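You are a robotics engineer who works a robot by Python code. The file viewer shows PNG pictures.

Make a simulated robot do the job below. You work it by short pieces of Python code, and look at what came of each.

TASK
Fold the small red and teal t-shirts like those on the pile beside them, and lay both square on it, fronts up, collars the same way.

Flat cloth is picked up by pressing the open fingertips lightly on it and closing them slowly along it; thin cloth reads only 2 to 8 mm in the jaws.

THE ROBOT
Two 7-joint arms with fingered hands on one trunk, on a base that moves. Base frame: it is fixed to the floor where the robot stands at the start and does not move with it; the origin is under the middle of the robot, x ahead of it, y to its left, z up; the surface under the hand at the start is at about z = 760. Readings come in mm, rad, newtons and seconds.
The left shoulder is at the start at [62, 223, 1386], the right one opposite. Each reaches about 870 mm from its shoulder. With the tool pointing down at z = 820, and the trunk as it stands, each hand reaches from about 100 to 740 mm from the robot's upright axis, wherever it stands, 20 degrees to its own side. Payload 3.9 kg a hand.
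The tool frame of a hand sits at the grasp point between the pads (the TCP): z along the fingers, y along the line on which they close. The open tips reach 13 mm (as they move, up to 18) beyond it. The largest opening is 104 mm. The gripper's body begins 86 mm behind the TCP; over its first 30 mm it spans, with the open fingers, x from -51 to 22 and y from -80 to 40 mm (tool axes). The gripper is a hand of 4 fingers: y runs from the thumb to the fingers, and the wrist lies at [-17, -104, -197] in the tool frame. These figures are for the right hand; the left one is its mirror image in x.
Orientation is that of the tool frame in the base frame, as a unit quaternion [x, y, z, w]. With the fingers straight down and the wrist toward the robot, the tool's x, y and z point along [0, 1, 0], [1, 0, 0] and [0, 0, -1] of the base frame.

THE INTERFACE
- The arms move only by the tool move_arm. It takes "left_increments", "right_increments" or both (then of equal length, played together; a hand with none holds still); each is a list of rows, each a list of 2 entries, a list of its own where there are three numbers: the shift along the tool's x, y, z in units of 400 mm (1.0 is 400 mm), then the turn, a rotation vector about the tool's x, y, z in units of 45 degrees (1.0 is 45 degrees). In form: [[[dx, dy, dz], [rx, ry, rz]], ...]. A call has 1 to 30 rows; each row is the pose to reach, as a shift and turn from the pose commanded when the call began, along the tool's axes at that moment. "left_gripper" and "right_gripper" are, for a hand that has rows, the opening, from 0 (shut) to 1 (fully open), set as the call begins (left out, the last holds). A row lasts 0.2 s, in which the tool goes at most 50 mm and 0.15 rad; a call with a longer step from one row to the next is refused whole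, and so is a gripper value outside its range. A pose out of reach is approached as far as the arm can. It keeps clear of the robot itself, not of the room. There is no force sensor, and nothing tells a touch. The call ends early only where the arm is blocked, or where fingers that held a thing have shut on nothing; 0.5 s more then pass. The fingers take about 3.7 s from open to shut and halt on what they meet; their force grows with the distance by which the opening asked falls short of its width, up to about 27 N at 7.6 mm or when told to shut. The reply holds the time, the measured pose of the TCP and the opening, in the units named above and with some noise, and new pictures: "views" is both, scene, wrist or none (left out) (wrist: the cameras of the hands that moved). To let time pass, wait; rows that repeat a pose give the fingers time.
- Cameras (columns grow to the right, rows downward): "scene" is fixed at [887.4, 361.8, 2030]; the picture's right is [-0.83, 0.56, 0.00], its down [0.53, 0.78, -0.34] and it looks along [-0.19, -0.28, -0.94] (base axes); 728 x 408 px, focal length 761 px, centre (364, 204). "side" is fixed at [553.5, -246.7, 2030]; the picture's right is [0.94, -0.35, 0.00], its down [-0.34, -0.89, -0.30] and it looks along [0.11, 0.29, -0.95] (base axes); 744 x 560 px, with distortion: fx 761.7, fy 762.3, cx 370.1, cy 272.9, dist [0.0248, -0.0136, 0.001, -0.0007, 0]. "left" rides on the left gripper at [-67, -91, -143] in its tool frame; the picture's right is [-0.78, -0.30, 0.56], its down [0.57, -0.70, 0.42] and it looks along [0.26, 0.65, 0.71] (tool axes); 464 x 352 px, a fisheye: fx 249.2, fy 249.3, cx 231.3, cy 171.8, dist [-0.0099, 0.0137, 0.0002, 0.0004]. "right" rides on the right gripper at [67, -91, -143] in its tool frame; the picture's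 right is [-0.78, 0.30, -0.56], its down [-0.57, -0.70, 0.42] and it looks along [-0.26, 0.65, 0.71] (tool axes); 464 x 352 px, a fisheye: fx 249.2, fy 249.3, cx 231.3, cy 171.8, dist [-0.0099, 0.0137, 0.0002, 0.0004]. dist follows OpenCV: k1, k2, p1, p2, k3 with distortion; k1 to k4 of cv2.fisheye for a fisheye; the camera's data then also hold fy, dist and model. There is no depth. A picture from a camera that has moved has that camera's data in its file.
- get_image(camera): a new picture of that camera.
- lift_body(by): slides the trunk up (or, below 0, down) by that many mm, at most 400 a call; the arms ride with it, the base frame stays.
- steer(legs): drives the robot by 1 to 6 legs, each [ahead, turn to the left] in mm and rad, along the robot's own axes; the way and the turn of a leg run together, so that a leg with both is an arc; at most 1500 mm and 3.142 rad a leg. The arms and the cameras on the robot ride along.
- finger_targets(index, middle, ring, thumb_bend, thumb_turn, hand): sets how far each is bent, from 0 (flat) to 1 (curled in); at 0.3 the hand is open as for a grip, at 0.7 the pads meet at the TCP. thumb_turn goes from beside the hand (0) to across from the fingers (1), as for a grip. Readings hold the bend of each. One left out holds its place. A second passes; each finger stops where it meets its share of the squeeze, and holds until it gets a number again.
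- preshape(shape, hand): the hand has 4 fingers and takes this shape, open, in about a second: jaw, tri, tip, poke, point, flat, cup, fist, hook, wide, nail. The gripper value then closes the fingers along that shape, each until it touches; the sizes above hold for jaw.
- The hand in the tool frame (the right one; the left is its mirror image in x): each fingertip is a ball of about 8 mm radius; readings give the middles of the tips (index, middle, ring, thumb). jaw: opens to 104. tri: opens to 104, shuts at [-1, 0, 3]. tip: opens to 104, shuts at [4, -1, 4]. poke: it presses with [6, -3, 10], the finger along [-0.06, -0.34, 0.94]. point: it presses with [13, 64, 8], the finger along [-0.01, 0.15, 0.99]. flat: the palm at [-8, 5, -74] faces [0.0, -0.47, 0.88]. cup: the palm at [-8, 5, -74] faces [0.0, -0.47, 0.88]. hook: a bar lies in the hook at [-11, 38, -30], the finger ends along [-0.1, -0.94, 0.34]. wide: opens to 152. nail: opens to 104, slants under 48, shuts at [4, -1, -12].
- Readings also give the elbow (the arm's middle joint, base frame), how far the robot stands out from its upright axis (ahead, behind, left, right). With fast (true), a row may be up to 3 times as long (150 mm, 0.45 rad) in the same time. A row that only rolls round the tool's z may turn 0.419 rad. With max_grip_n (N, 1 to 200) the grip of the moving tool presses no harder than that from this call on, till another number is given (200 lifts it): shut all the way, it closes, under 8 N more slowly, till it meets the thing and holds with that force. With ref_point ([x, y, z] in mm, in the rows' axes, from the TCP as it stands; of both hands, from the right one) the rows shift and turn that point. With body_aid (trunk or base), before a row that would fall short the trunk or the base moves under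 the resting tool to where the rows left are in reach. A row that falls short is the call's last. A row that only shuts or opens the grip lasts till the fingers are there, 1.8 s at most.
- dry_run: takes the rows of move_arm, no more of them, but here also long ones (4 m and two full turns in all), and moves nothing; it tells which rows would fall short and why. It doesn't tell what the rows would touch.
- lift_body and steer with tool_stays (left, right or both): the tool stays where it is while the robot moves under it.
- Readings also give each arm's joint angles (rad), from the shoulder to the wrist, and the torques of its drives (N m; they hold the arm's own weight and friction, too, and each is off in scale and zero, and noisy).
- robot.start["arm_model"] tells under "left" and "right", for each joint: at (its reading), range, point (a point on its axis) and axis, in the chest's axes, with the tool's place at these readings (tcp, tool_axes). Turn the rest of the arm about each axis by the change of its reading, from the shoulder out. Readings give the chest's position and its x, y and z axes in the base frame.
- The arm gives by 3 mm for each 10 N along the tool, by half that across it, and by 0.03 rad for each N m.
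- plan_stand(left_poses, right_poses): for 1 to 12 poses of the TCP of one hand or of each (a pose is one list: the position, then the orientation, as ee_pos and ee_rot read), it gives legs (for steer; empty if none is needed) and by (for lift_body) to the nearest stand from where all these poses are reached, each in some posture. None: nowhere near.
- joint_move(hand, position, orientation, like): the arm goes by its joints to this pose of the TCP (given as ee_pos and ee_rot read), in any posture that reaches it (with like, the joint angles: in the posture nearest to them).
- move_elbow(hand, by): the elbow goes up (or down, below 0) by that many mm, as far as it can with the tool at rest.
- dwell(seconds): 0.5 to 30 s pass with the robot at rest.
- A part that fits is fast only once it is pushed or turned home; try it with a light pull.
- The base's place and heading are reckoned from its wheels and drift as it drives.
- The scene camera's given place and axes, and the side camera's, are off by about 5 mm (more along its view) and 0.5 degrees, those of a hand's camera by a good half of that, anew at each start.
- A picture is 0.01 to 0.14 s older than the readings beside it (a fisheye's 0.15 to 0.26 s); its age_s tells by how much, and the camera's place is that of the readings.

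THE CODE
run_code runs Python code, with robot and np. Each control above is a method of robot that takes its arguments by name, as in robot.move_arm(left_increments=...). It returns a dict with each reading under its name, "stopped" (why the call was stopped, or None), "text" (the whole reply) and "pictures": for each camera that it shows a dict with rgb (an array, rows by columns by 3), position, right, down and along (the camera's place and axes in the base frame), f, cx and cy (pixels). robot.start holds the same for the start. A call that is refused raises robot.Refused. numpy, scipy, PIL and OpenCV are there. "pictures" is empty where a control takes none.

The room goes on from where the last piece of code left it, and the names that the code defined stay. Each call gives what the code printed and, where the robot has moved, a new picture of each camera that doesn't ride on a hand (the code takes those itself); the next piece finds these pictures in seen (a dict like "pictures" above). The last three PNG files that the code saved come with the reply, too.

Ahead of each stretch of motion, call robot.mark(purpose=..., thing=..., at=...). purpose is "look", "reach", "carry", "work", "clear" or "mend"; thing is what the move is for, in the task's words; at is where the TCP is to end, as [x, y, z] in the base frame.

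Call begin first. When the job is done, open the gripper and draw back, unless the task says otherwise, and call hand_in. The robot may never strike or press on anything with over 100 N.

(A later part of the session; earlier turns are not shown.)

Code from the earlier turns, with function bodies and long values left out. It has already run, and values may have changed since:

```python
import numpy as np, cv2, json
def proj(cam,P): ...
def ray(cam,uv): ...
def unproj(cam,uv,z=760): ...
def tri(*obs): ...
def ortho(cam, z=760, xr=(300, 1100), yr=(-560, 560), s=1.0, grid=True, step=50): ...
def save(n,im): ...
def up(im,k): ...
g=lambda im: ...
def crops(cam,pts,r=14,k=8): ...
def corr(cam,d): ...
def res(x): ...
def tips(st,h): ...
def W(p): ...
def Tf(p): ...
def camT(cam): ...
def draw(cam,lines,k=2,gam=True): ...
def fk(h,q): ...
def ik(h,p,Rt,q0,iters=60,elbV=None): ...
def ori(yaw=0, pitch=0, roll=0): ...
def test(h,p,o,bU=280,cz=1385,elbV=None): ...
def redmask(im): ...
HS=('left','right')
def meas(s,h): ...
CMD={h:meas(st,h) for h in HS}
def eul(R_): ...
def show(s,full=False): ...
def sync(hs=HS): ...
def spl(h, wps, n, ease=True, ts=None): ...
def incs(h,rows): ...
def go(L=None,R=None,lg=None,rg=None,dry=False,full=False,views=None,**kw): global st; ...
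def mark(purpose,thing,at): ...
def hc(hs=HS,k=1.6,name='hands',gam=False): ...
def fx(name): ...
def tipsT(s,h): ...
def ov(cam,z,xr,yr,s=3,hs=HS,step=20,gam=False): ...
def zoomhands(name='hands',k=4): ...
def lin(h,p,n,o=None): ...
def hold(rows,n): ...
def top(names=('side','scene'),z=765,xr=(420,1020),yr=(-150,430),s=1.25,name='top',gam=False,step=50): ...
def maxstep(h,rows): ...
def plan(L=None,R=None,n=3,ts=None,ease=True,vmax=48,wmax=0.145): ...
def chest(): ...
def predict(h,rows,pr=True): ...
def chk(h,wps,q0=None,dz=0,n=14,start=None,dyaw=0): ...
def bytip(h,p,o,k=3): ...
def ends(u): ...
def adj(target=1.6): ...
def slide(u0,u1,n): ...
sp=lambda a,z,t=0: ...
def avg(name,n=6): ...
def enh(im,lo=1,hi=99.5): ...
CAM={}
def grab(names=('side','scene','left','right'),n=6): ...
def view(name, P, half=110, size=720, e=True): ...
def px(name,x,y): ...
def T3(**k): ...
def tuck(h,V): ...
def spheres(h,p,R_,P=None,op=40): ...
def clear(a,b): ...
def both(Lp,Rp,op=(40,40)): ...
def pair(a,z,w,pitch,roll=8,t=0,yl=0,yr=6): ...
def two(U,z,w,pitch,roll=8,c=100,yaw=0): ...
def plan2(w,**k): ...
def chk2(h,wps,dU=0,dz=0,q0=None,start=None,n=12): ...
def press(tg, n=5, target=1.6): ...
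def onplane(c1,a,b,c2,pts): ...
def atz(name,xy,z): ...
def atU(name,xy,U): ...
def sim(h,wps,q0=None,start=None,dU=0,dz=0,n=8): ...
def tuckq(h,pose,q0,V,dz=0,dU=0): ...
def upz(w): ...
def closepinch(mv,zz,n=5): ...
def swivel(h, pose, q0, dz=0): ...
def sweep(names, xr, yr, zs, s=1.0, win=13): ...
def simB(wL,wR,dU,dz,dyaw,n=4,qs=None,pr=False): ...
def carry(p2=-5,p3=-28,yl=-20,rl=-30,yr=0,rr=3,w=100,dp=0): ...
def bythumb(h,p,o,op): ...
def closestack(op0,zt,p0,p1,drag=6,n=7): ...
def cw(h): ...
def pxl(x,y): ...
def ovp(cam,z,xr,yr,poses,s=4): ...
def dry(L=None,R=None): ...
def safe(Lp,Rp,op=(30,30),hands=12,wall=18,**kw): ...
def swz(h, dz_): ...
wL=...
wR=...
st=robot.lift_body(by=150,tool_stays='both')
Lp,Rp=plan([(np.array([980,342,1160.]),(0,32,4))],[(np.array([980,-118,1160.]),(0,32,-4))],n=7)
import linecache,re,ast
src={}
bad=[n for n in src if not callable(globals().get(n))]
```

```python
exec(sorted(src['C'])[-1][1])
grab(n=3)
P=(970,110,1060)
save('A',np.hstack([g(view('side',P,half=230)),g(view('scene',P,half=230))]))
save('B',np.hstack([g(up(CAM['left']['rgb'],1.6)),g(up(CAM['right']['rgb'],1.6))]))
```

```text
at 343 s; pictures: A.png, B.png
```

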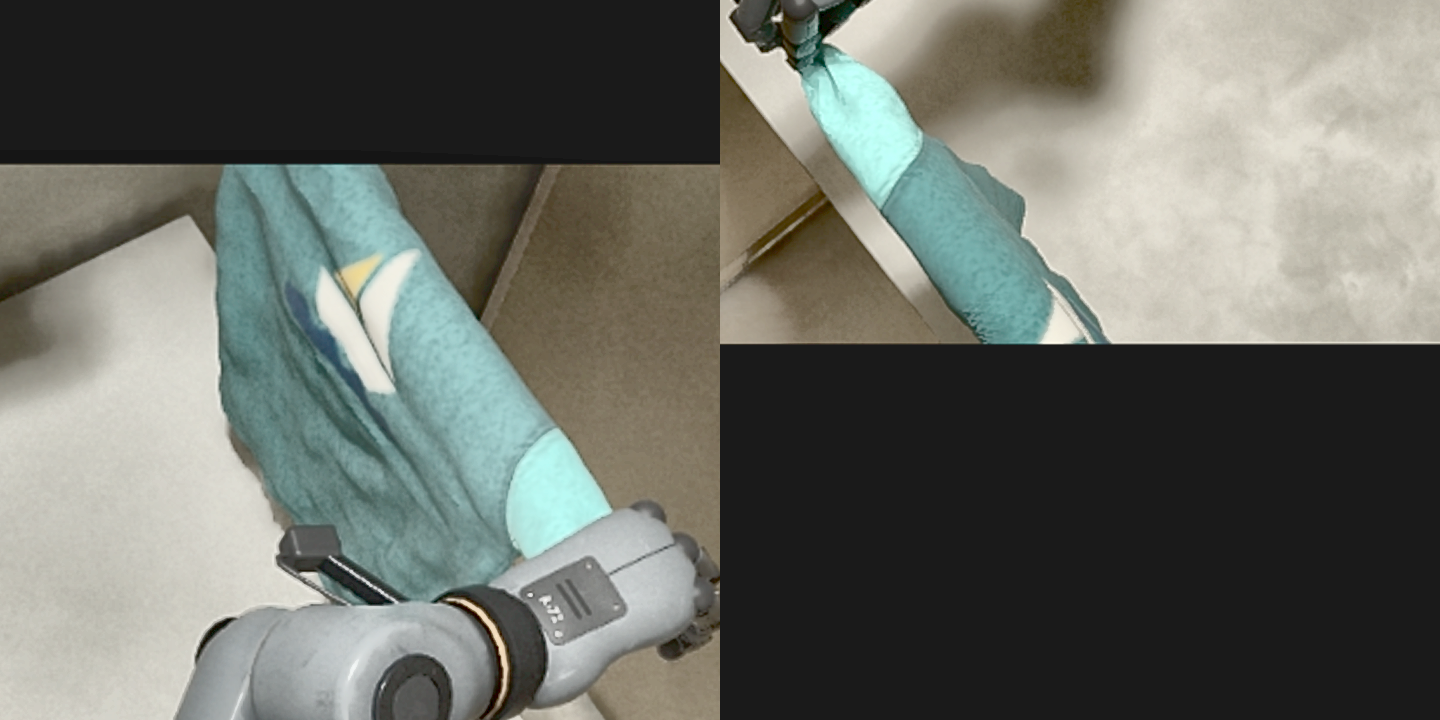

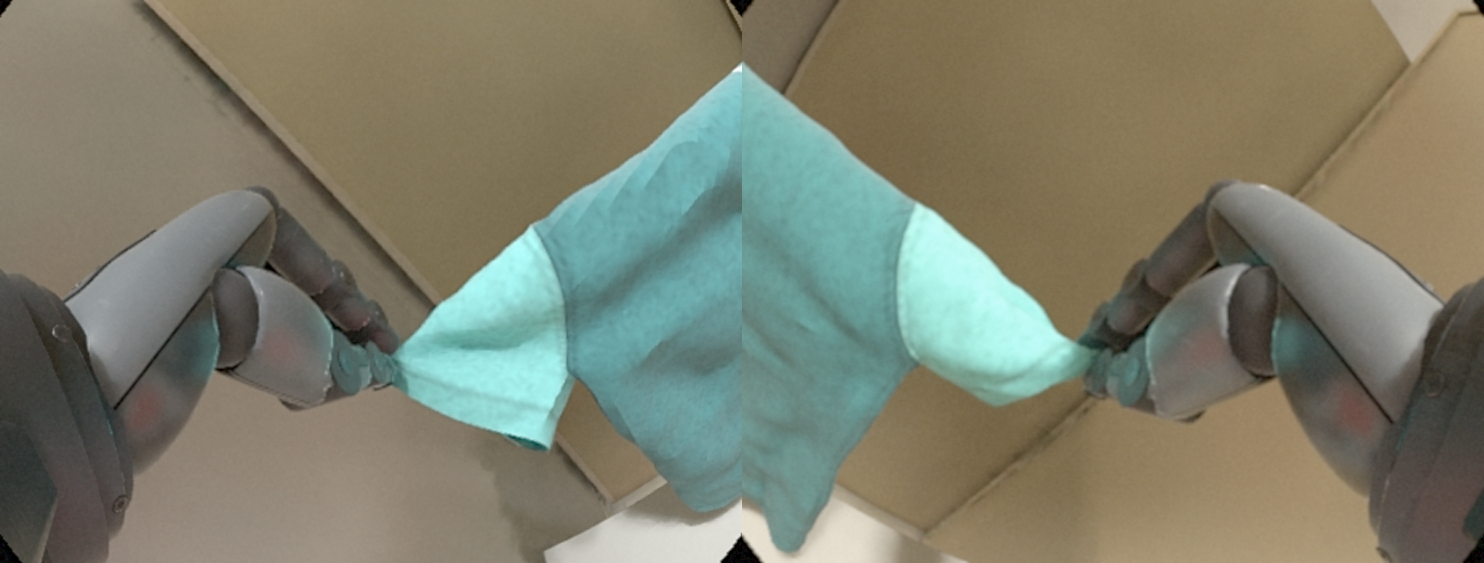

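```python
print('hemL',tri(px('side',222,410),(CAM['left'],(700/1.6,511/1.6))))
print('hemR',tri(px('scene',1022,200),(CAM['right'],(48/1.6,552/1.6))))
print('shR',tri(px('side',555,428),(CAM['right'],((918-742)/1.6,203/1.6))), T3(side=(555,428),scene=(881,206)))
print('apR',tri(px('side',522,556),(CAM['right'],((920-742)/1.6,363/1.6))), T3(side=(522,556),scene=(922,133)))
```

```text
hemL (array([986.303, 243.595, 788.648]), [5.1251440223737506, 5.125144022373768])
hemR (array([938.714, -43.113, 848.689]), [0.6142127417149611, 0.6142127417151803])
shR (array([ 997.39 ,  -12.563, 1153.802]), [4.51809366176983, 4.518093661770046]) (array([ 997.515,  -17.553, 1153.637]), array([0.6, 0.6]))
apR (array([ 967.242,  -55.042, 1103.252]), [4.24654257083727, 4.246542570837036]) (array([ 960.405,  -56.196, 1102.771]), array([4.8, 4.8]))
at 343 s; pictures: none, as the robot has not moved
```

```python
wL=[((985,341,1115),(0,32,5)),((950,341,1062),(0,30,6)),((835,341,965),(0,27,8)),((700,341,860),(0,24,10)),((632,341,818),(0,22,10)),((595,341,796),(0,22,10))]
wR=[((985,-116,1115),(0,32,-6)),((950,-116,1062),(0,30,-8)),((835,-116,965),(0,27,-14)),((700,-115,860),(0,24,-20)),((632,-114,819),(0,22,-22)),((595,-114,800),(0,22,-22))]
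f=lambda w:[(np.array(p,float),o) for p,o in w]
Lp,Rp=plan(f(wL),f(wR),n=20)
mark('carry','teal t-shirt, lay it face down',wL[-1][0])
if safe(Lp,Rp,op=(2,2)):
    grab(n=3)
    save('A',np.hstack([g(ortho(CAM[c],z=768,xr=(420,1020),yr=(-220,430),s=1.25)) for c in('side','scene')]))
    save('B',np.hstack([g(up(CAM['left']['rgb'],1.6)),g(up(CAM['right']['rgb'],1.6))]))
```

```text
left 20 rows; max err 0.0 0.00 outer elbow [ 457.  325. 1161.] outer wrist [ 789.  344. 1263.] end q [-0.64 -0.   -0.01  1.52 -0.28  0.14  0.13]
right 20 rows; max err 0.0 0.00 outer elbow [ 258. -281. 1130.] outer wrist [ 789. -119. 1263.] end q [-0.31  0.29 -0.96  1.29 -1.43 -1.08  1.74]
hands 201 (row 19) left wall 59 right wall 88 lowest body z 803
DRY: every row is in reach
t 347.6 stopped None chest z 1407.8
left [595.  342.7 797.3] [-0.2 22.1  9.9] d [-0.   1.7  1.3] open 0.0 elb [ 180.  210. 1156.] bend [0.69, 0.7, 0.72, 0.7, 1.0]
right [ 594.9 -113.2  801.8] [  0.1  22.1 -21.9] d [-0.1  0.8  1.8] open 0.0 elb [ 258. -280. 1133.] bend [0.7, 0.71, 0.72, 0.7, 1.0]
at 348 s; pictures: scene, side, A.png, B.png
```

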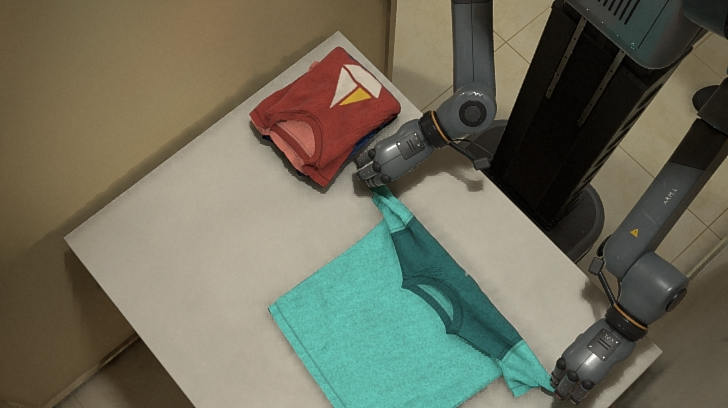

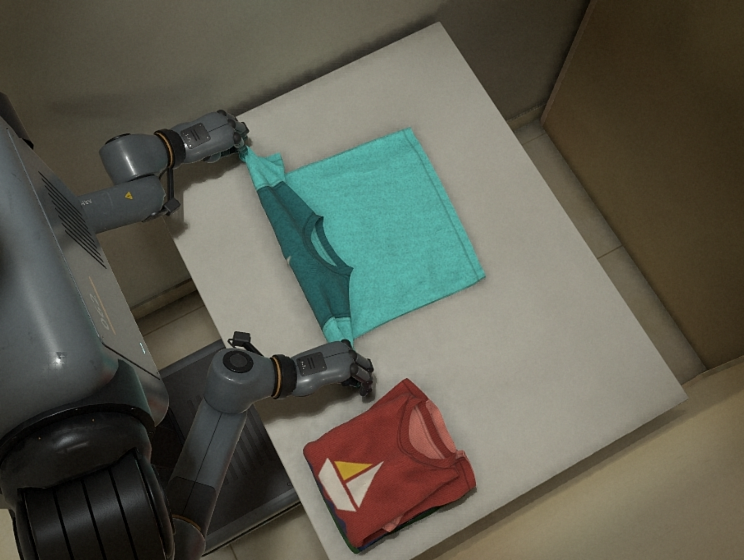

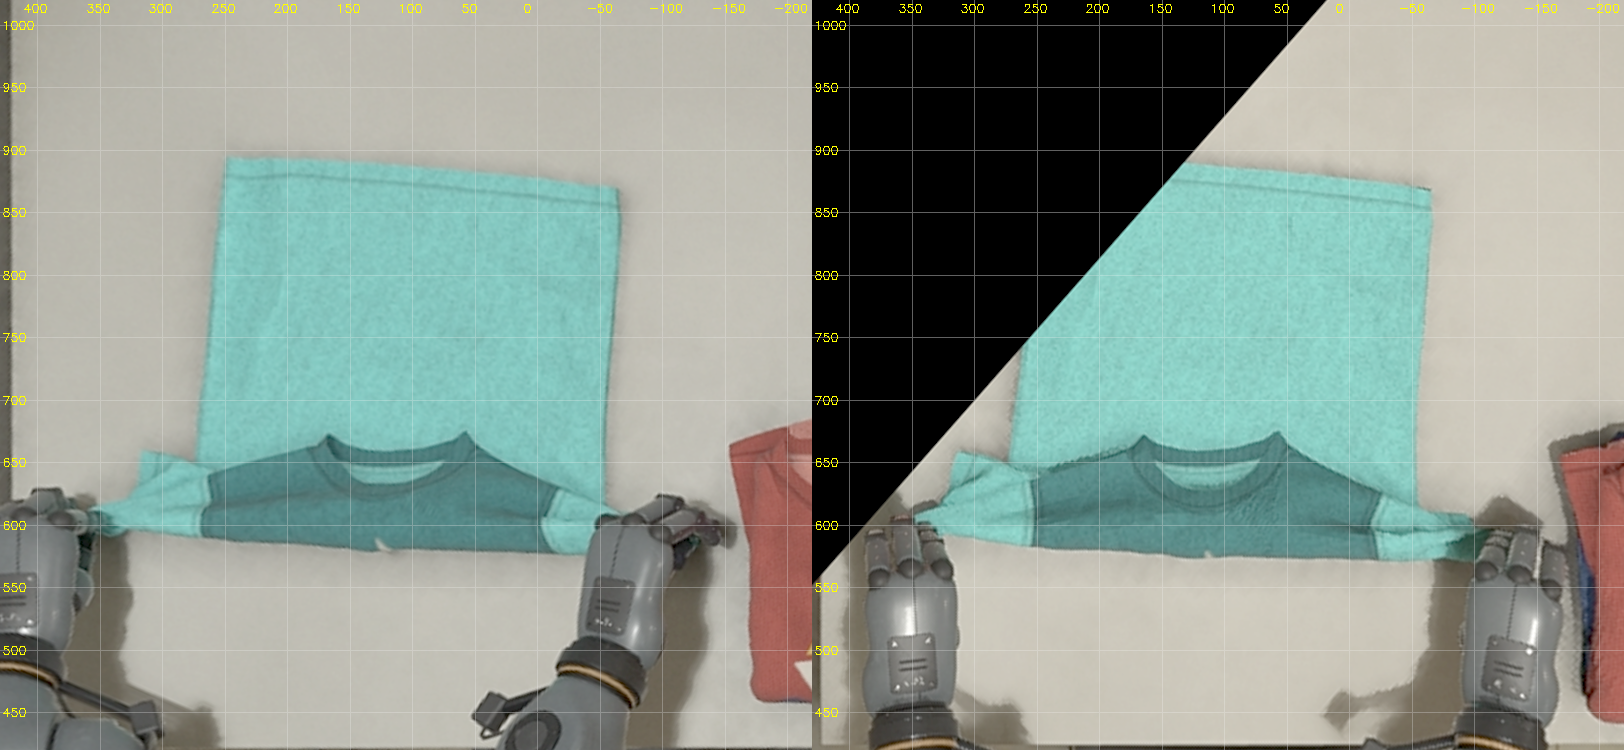

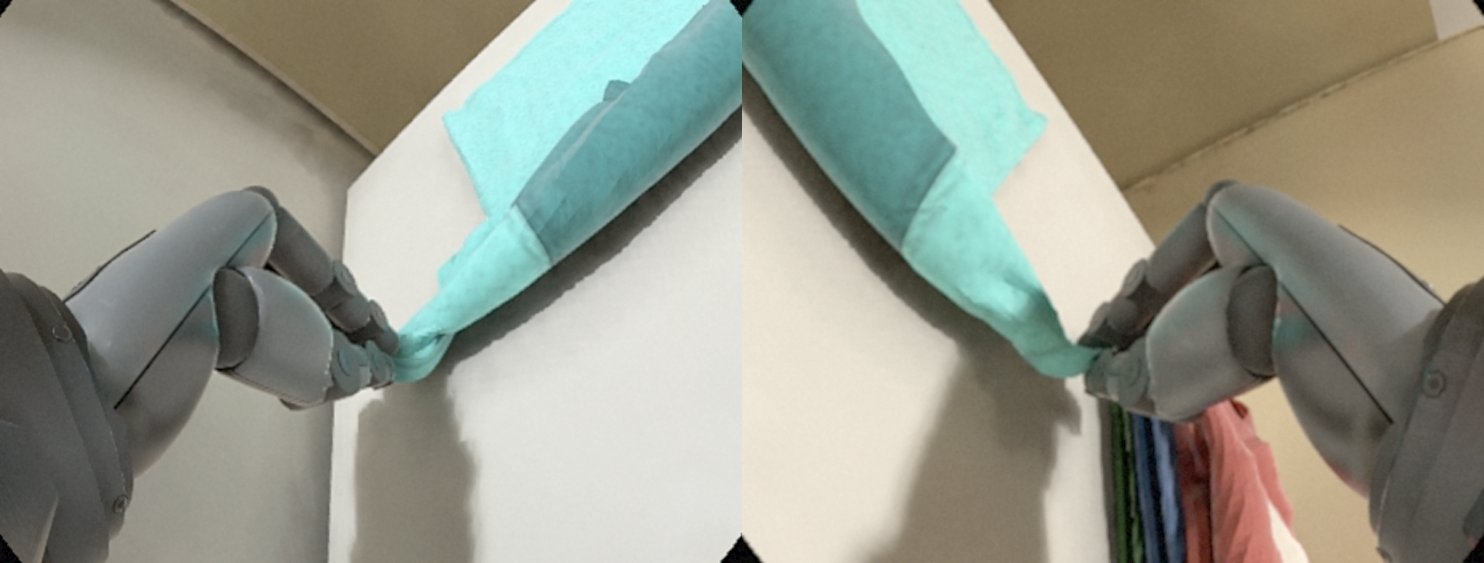

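```python
mark('clear','teal t-shirt, let go of the cuffs',[660,215,860])
L1=lin('left',np.array([592,341,786.]),4,(0,14,8));R1=lin('right',np.array([592,-113,792.]),4,(0,14,-18))
sv=dict(CMD);CMD['left']=L1[-1];CMD['right']=R1[-1]
L2,R2=plan([(np.array([594,342,825.]),(0,6,5)),(np.array([625,300,862.]),(0,0,0)),(np.array([665,222,862.]),(-5,-8,0))],
           [(np.array([594,-112,830.]),(0,6,-12)),(np.array([625,-72,864.]),(0,0,-5)),(np.array([665,6,862.]),(5,-8,0))],n=9)
CMD.update(sv)
if safe(L1+L2,R1+R2,op=(35,35),lg=0.36,rg=0.36):
    grab(n=4)
    save('A',np.hstack([g(ortho(CAM[c],z=772,xr=(500,800),yr=(-170,400),s=1.5)) for c in('side','scene')]))
    save('B',np.hstack([g(up(CAM['left']['rgb'],1.7)),g(up(CAM['right']['rgb'],1.7))]))
```

```text
left 13 rows; max err 0.0 0.00 outer elbow [ 197.  342. 1176.] outer wrist [ 475.  343. 1019.] end q [-0.31  0.43 -0.47  1.87  0.03 -0.93  0.45]
right 13 rows; max err 0.0 0.00 outer elbow [ 228. -293. 1146.] outer wrist [ 471.  -88. 1016.] end q [-0.12  0.08 -0.84  1.6  -0.41 -1.09  0.84]
hands 47 (row 12) left wall 47 right wall 79 lowest body z 793
DRY: every row is in reach
t 351.0 stopped None chest z 1407.5
left [664.3 223.7 863.5] [-5.4 -8.1 -0. ] d [-0.7  1.7  1.5] open 37.4 elb [ 258.  324. 1144.] bend [0.56, 0.55, 0.55, 0.55, 1.0]
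right [664.7   6.9 863.4] [ 4.9 -8.1 -0. ] d [-0.3  0.9  1.4] open 36.3 elb [ 351. -262. 1120.] bend [0.55, 0.56, 0.55, 0.56, 1.0]
at 351 s; pictures: scene, side, A.png, B.png
```

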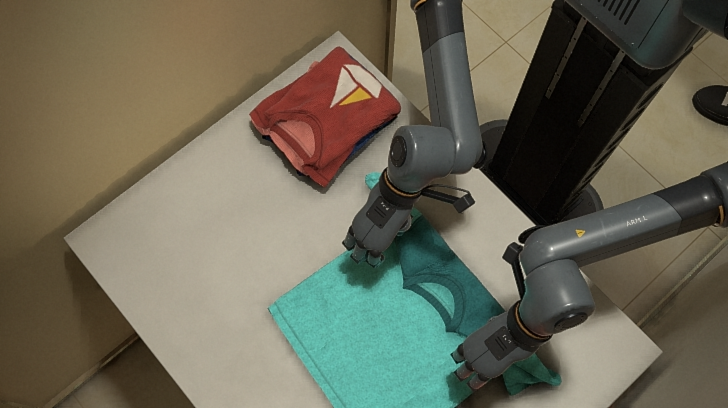

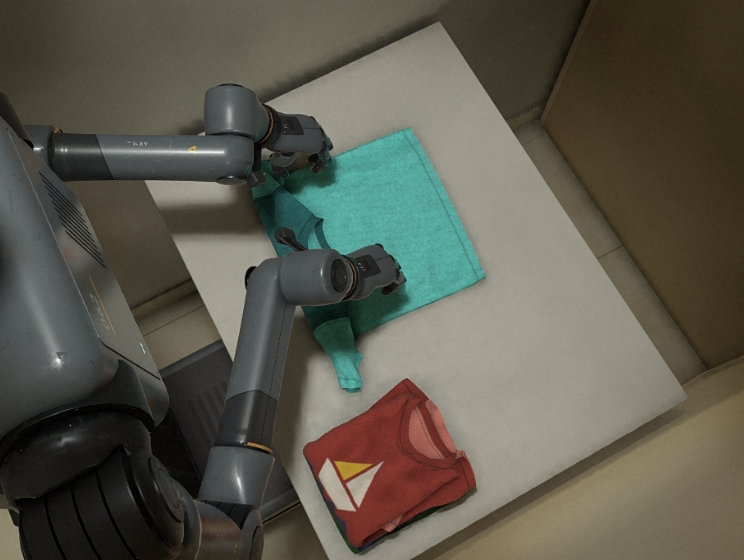

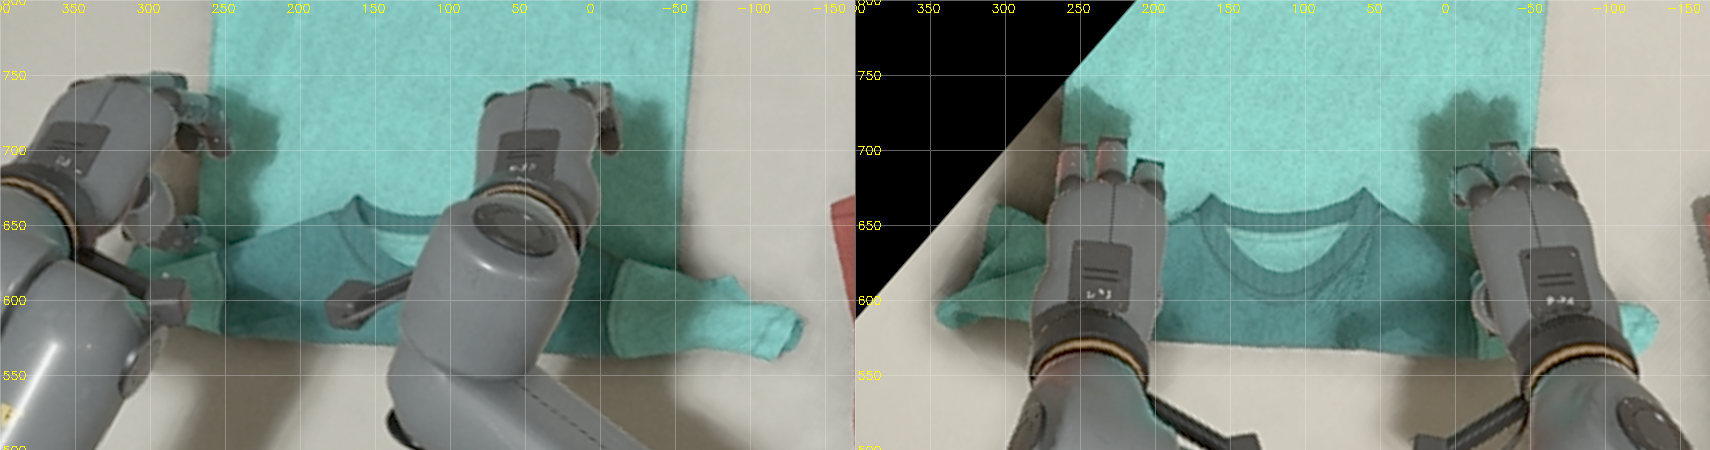

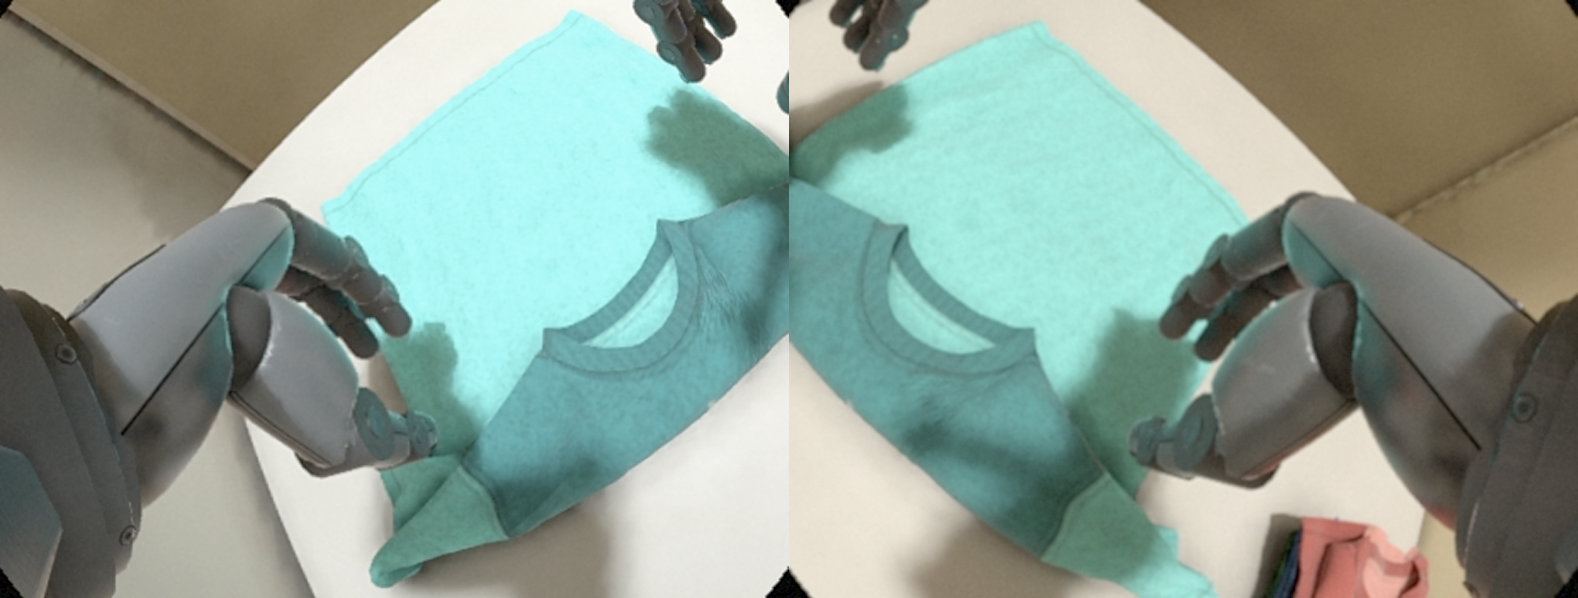

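```python
L_=lambda x,y:(CAM['left'],(x/1.7,y/1.7));R_f=lambda x,y:(CAM['right'],((x-789)/1.7,y/1.7))
print('tipL',tri(L_(545,330),R_f(905,227)))
print('tipR',tri(L_(660,220),R_f(1033,329)))
Z,sc=sweep(['left','right','side','scene'],(540,720),(-60,300),np.arange(758,812,1.5),s=2.0,win=21)
import matplotlib;matplotlib.use('Agg')
```

```text
tipL (array([661.212, 163.117, 790.44 ]), [1.5127395586107104, 1.5127395586106753])
tipR (array([667.341,  67.331, 783.848]), [0.42829711245875707, 0.42829711245884977])
Traceback (most recent call last):
  File "code186", line 6, in <module>
    import matplotlib;matplotlib.use('Agg')
    ^^^^^^^^^^^^^^^^^
ModuleNotFoundError: No module named 'matplotlib'
at 351 s; pictures: none, as the robot has not moved
```

```python
for V in (240,210,180,150,110,70,40,10,-15):
    print(V,[int(Z[int((720-U)*2),int((300-V)*2)]) for U in range(700,555,-10)])
im=cv2.applyColorMap(np.clip((Z-758)*255/50,0,255).astype(np.uint8),cv2.COLORMAP_JET)[...,::-1]
save('A',np.vstack([np.hstack([im,g(ortho(CAM['scene'],z=775,xr=(540,720),yr=(-60,300),s=2,step=20))]),np.hstack([g(ortho(CAM[c],z=775,xr=(540,720),yr=(-60,300),s=2,step=20)) for c in HS])]))
```

```text
240 [758, 758, 768, 758, 758, 764, 786, 776, 759, 758, 795, 801, 779, 804, 770]
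210 [794, 794, 795, 801, 810, 777, 791, 789, 810, 800, 779, 783, 758, 758, 761]
180 [768, 767, 767, 767, 773, 810, 783, 780, 780, 783, 807, 792, 785, 771, 783]
150 [768, 768, 767, 767, 768, 770, 780, 783, 786, 789, 774, 791, 804, 806, 780]
110 [768, 768, 768, 765, 768, 768, 770, 765, 782, 792, 791, 797, 791, 810, 810]
70 [768, 810, 776, 773, 792, 786, 785, 785, 780, 807, 798, 780, 795, 780, 758]
40 [810, 795, 797, 795, 767, 785, 779, 810, 801, 780, 762, 797, 779, 810, 810]
10 [800, 758, 758, 758, 758, 777, 764, 785, 785, 758, 770, 780, 758, 788, 810]
-15 [800, 803, 782, 770, 768, 765, 776, 792, 776, 777, 762, 761, 794, 789, 810]
at 351 s; pictures: A.png
```

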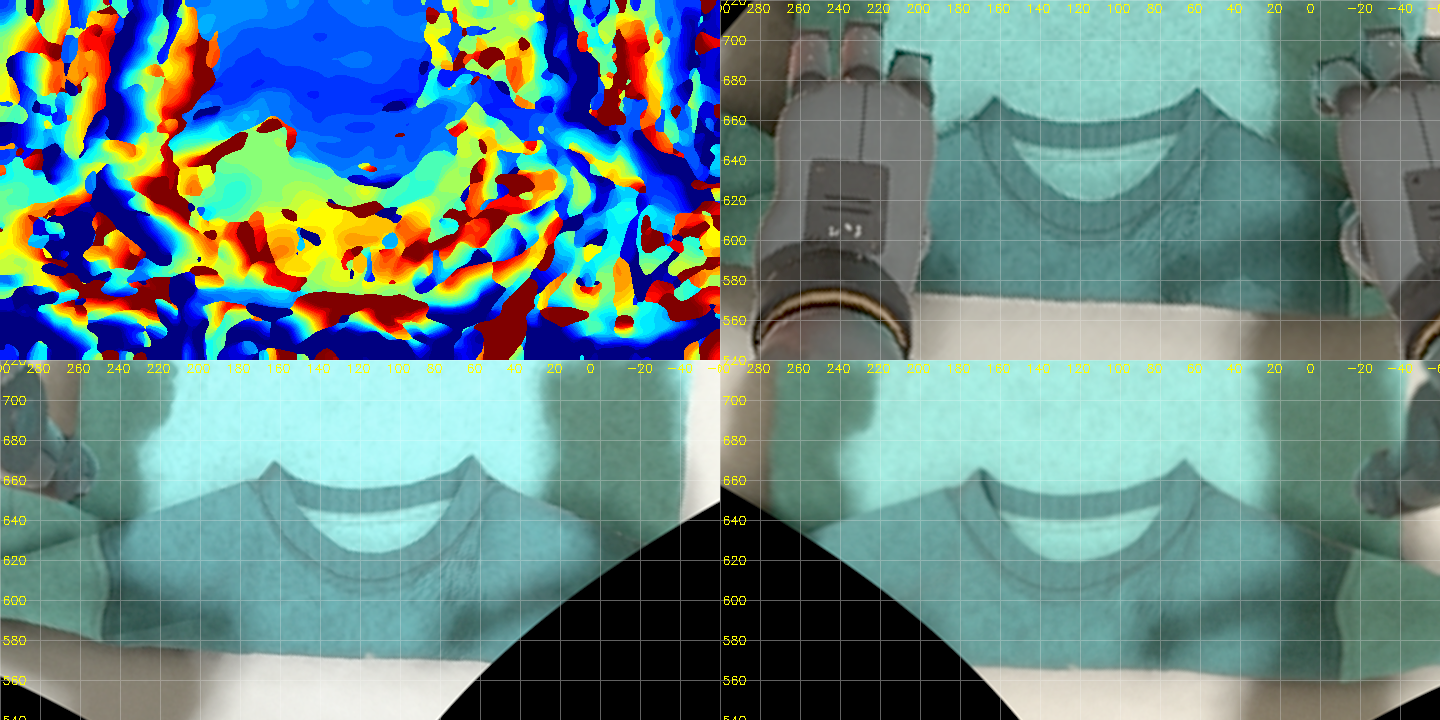

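```python
pL=np.array([619,209,776.]);oL=(4,1,-5);pR=np.array([611,24,776.]);oR=(-6,1,5)
mark('reach','teal t-shirt, shoulders',pL)
st=robot.steer(legs=[[-42,0]]);sync();show(st);print(Tf(st['chest position']),st['robot x, y, heading'])
Lp,Rp=plan([(pL+[0,0,16],oL)],[(pR+[0,0,16],oR)],n=5)
if safe(Lp,Rp,op=(34,34),lg=0.33,rg=0.33):
    grab(n=3)
    save('A',np.hstack([g(enh(ov(CAM['left'],775,(560,680),(150,270),s=6,hs=['left']))),g(enh(ov(CAM['right'],775,(560,680),(-35,85),s=6,hs=['right'])))]))
```

```text
t 351.8 stopped None chest z 1407.5
left [611.4 223.6 867.5] [-5.4 -7.5 -0. ] d [0. 0. 0.] open 37.4 elb [ 214.  323. 1144.] bend [0.56, 0.55, 0.55, 0.55, 1.0]
right [612.    6.5 867.4] [ 5.  -7.4  0.1] d [0. 0. 0.] open 36.3 elb [ 306. -262. 1120.] bend [0.55, 0.56, 0.55, 0.56, 1.0]
[ 205.162   -1.582 1407.5  ] [218.1, 24.8, 0.139]
left 5 rows; max err 0.0 0.00 outer elbow [ 201.  319. 1143.] outer wrist [ 533.  247. 1068.] end q [-0.35  0.19 -0.38  1.54 -0.22 -0.53  0.58]
right 5 rows; max err 0.0 0.00 outer elbow [ 293. -260. 1120.] outer wrist [ 532.  -16. 1067.] end q [-0.05  0.11 -0.98  1.24 -0.7  -0.86  1.52]
hands 13 (row 4) left wall 70 right wall 109 lowest body z 808
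DRY: every row is in reach
t 353.4 stopped None chest z 1407.4
left [626.4 208.9 787.3] [ 4.1  0.2 -5.2] d [ 7.4 -0.1 -4.7] open 34.8 elb [ 208.  267. 1130.] bend [0.57, 0.56, 0.57, 0.57, 1.0]
right [617.6  23.9 788.1] [-6.2  0.4  5. ] d [ 6.6 -0.1 -3.9] open 34.0 elb [ 303. -240. 1117.] bend [0.56, 0.57, 0.57, 0.57, 1.0]
at 354 s; pictures: scene, side, A.png
```

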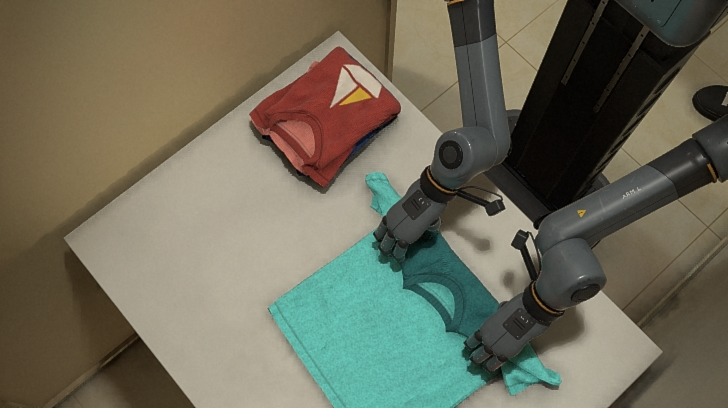

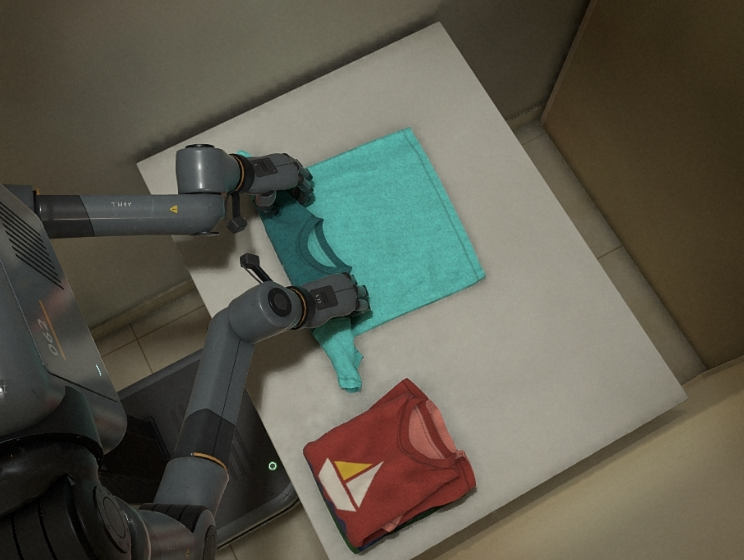

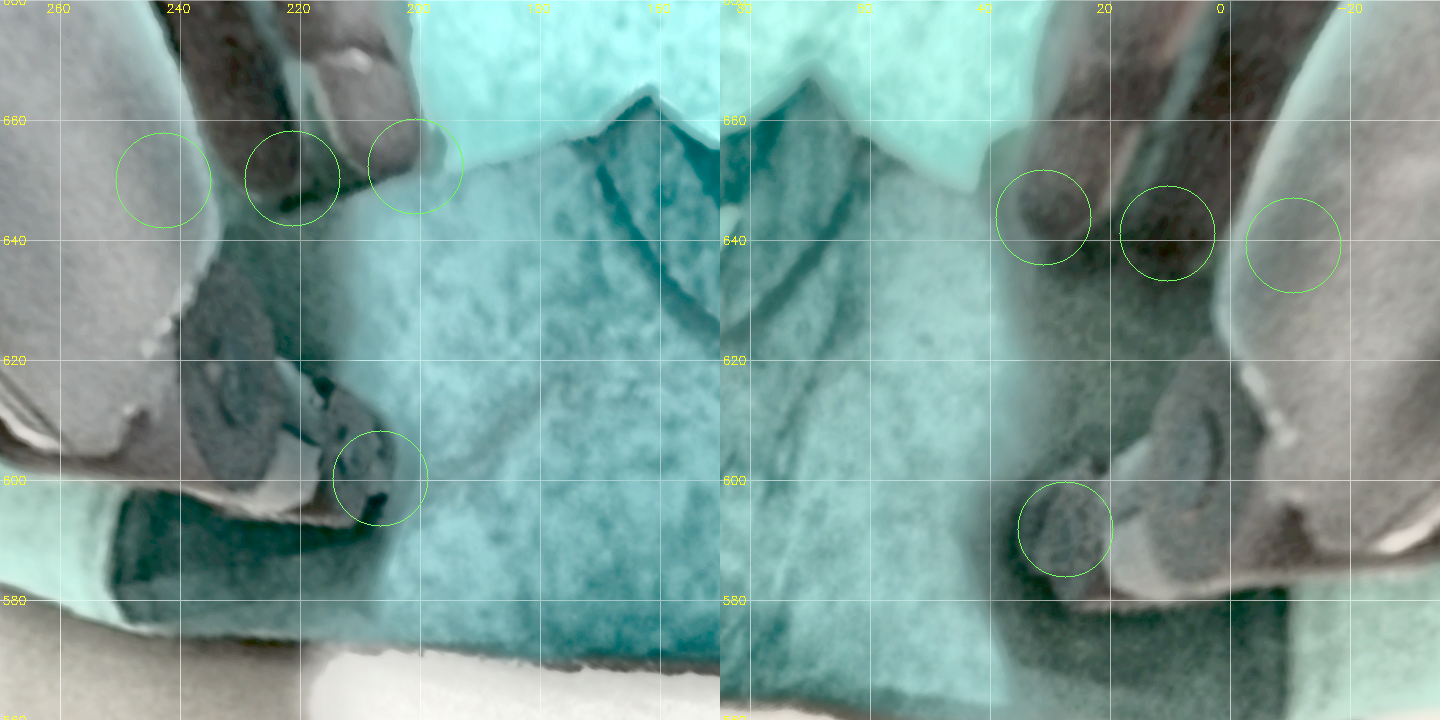

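```python
sync()
pL=np.array([619,209,775.5]);oL=(3,1,-5);pR=np.array([609.5,24,775.5]);oR=(-5,1,5)
Lp,Rp=plan([(pL+[0,0,8],oL),(pL,oL)],[(pR+[0,0,8],oR),(pR,oR)],n=4)
if safe(Lp,Rp,op=(34,34),hands=8):
    zz={h:CMD[h][0][2]+float(np.clip(meas(st,h)[0][2]-CMD[h][0][2]-1.3,-1.5,2)) for h in HS};print(zz)
    closepinch({'left':-10,'right':-10},zz)
    grab(('left','right'),n=3)
    save('A',np.hstack([g(view(h,CMD[h][0]+[5,0,0],half=55)) for h in HS]))
```

```text
left 4 rows; max err 0.0 0.00 outer elbow [ 202.  267. 1132.] outer wrist [510. 237. 971.] end q [-0.35  0.2  -0.39  1.5  -0.25 -0.47  0.61]
right 4 rows; max err 0.0 0.00 outer elbow [ 299. -242. 1118.] outer wrist [499.  -0. 968.] end q [-0.01  0.14 -1.05  1.21 -0.71 -0.85  1.61]
hands 14 (row 0) left wall 122 right wall 127 lowest body z 791
DRY: every row is in reach
t 354.8 stopped None chest z 1407.4
left [618.1 209.3 776.5] [ 3.1  1.4 -4.7] d [-0.9  0.3  1. ] open 34.6 elb [ 204.  262. 1131.] bend [0.57, 0.56, 0.57, 0.57, 1.0]
right [609.9  23.9 777.1] [-4.7  0.9  4.7] d [ 0.4 -0.1  1.6] open 34.0 elb [ 302. -239. 1117.] bend [0.56, 0.57, 0.57, 0.57, 1.0]
{'left': np.float64(775.2), 'right': np.float64(775.8000000000001)}
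t 358.0 stopped None chest z 1408.0
left [609.2 208.6 776.3] [ 3.   1.3 -4.8] d [0.2 0.1 1.1] open 0.0 elb [ 197.  267. 1134.] bend [0.68, 0.71, 0.72, 0.7, 1.0]
   tips [[-7.4, 5.4, 5.6], [11.1, 2.8, 4.6], [29.3, 0.9, -0.2], [0.5, -10.3, 2.9]] tq [0.67, 1.08, 1.05, 5.62, -0.61, 0.04, -0.09] q [-0.38, 0.213, -0.407, 1.511, -0.291, -0.456, 0.653]
right [601.2  25.5 777.6] [-4.7  1.1  4.8] d [1.7 0.6 1.8] open 0.0 elb [ 296. -241. 1118.] bend [0.7, 0.7, 0.72, 0.69, 1.0]
   tips [[7.1, 4.8, 4.9], [-10.7, 5.4, 4.2], [-28.8, -0.5, 0.8], [-1.2, -11.1, 3.2]] tq [1.97, -3.33, -0.06, 5.64, -0.35, -0.08, -0.13] q [-0.035, 0.148, -1.056, 1.23, -0.723, -0.855, 1.606]
at 358 s; pictures: scene, side, A.png
```

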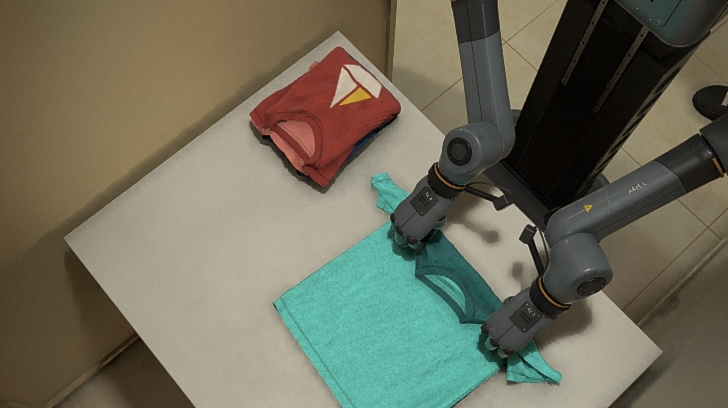

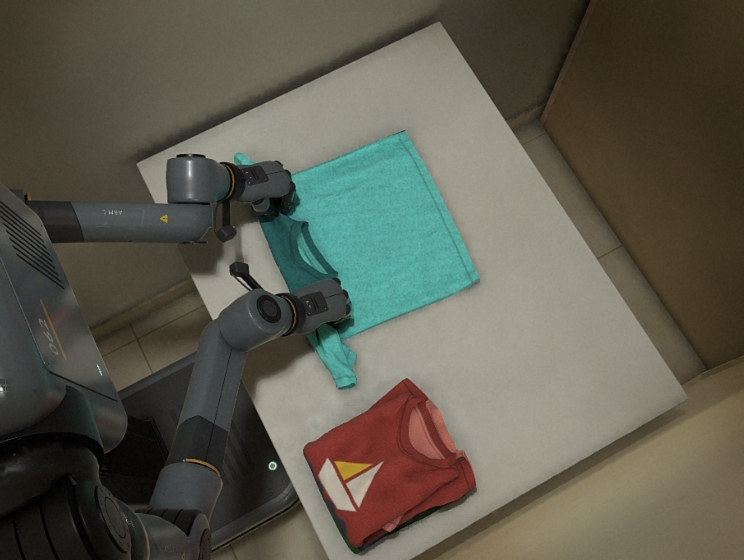

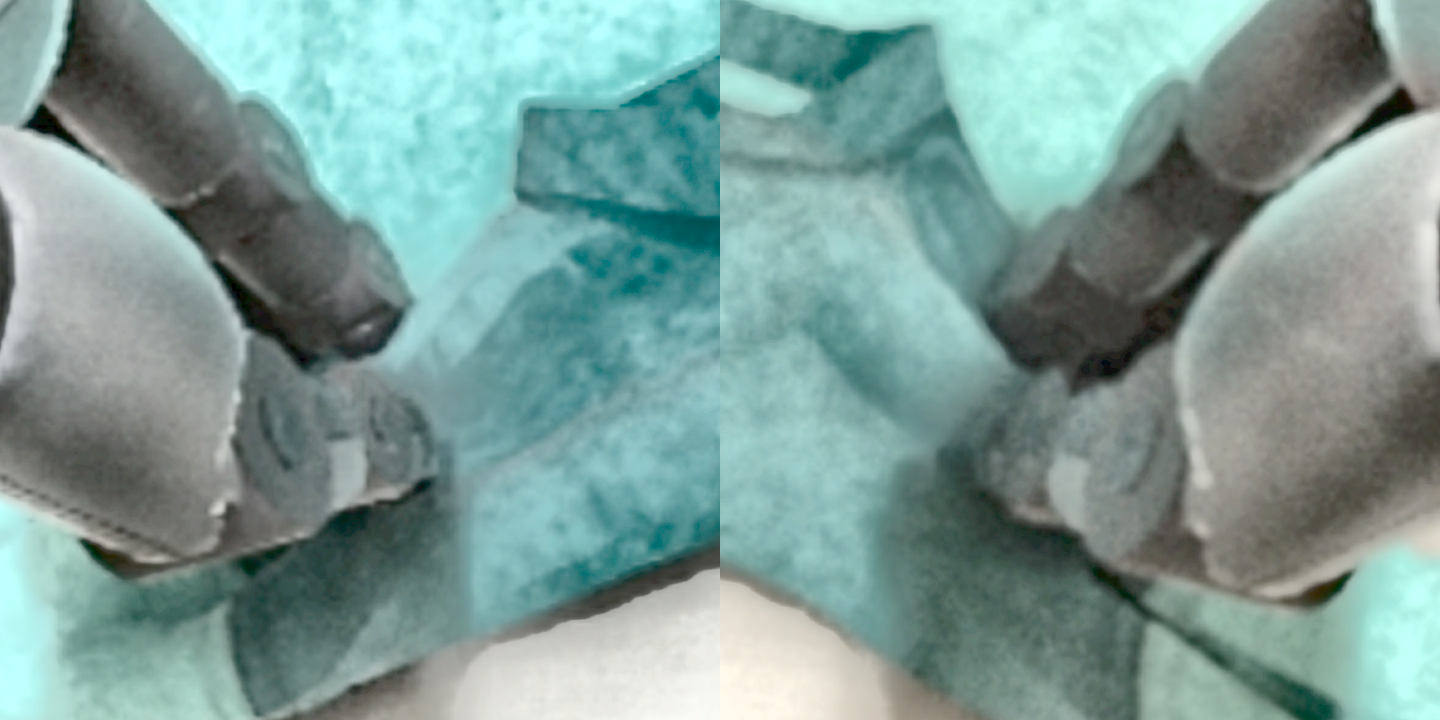

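```python
mark('work','teal t-shirt, turn the shoulders out',[585,209,825])
Lp,Rp=plan([(np.array([606,209,796.]),(2,3,-5)),(np.array([585,209,825.]),(0,8,-5))],[(np.array([597,24,796.]),(-4,3,5)),(np.array([576,24,825.]),(-1,8,5))],n=5)
if safe(Lp,Rp,op=(2,2),hands=8):
    grab(n=3)
    save('A',np.hstack([g(up(CAM[h]['rgb'],1.7)) for h in HS]))
    save('B',np.hstack([g(view(c,(600,112,780),half=200)) for c in('side','scene')]))
```

```text
left 5 rows; max err 0.0 0.00 outer elbow [ 168.  278. 1147.] outer wrist [ 455.  243. 1003.] end q [-0.55  0.26 -0.41  1.72 -0.35 -0.37  0.63]
right 5 rows; max err 0.0 0.00 outer elbow [ 264. -274. 1123.] outer wrist [ 445.   -8. 1003.] end q [-0.13  0.26 -1.11  1.45 -0.88 -0.9   1.62]
hands 16 (row 0) left wall 111 right wall 95 lowest body z 797
DRY: every row is in reach
t 359.6 stopped None chest z 1407.6
left [584.6 208.6 825.5] [-0.   8.1 -5. ] d [-0.4 -0.4  0.5] open 0.0 elb [ 145.  276. 1156.] bend [0.68, 0.71, 0.72, 0.7, 1.0]
right [576.1  24.2 825. ] [-0.8  7.8  4.8] d [0.1 0.2 0. ] open 0.0 elb [ 266. -275. 1123.] bend [0.7, 0.7, 0.72, 0.69, 1.0]
at 360 s; pictures: scene, side, A.png, B.png
```

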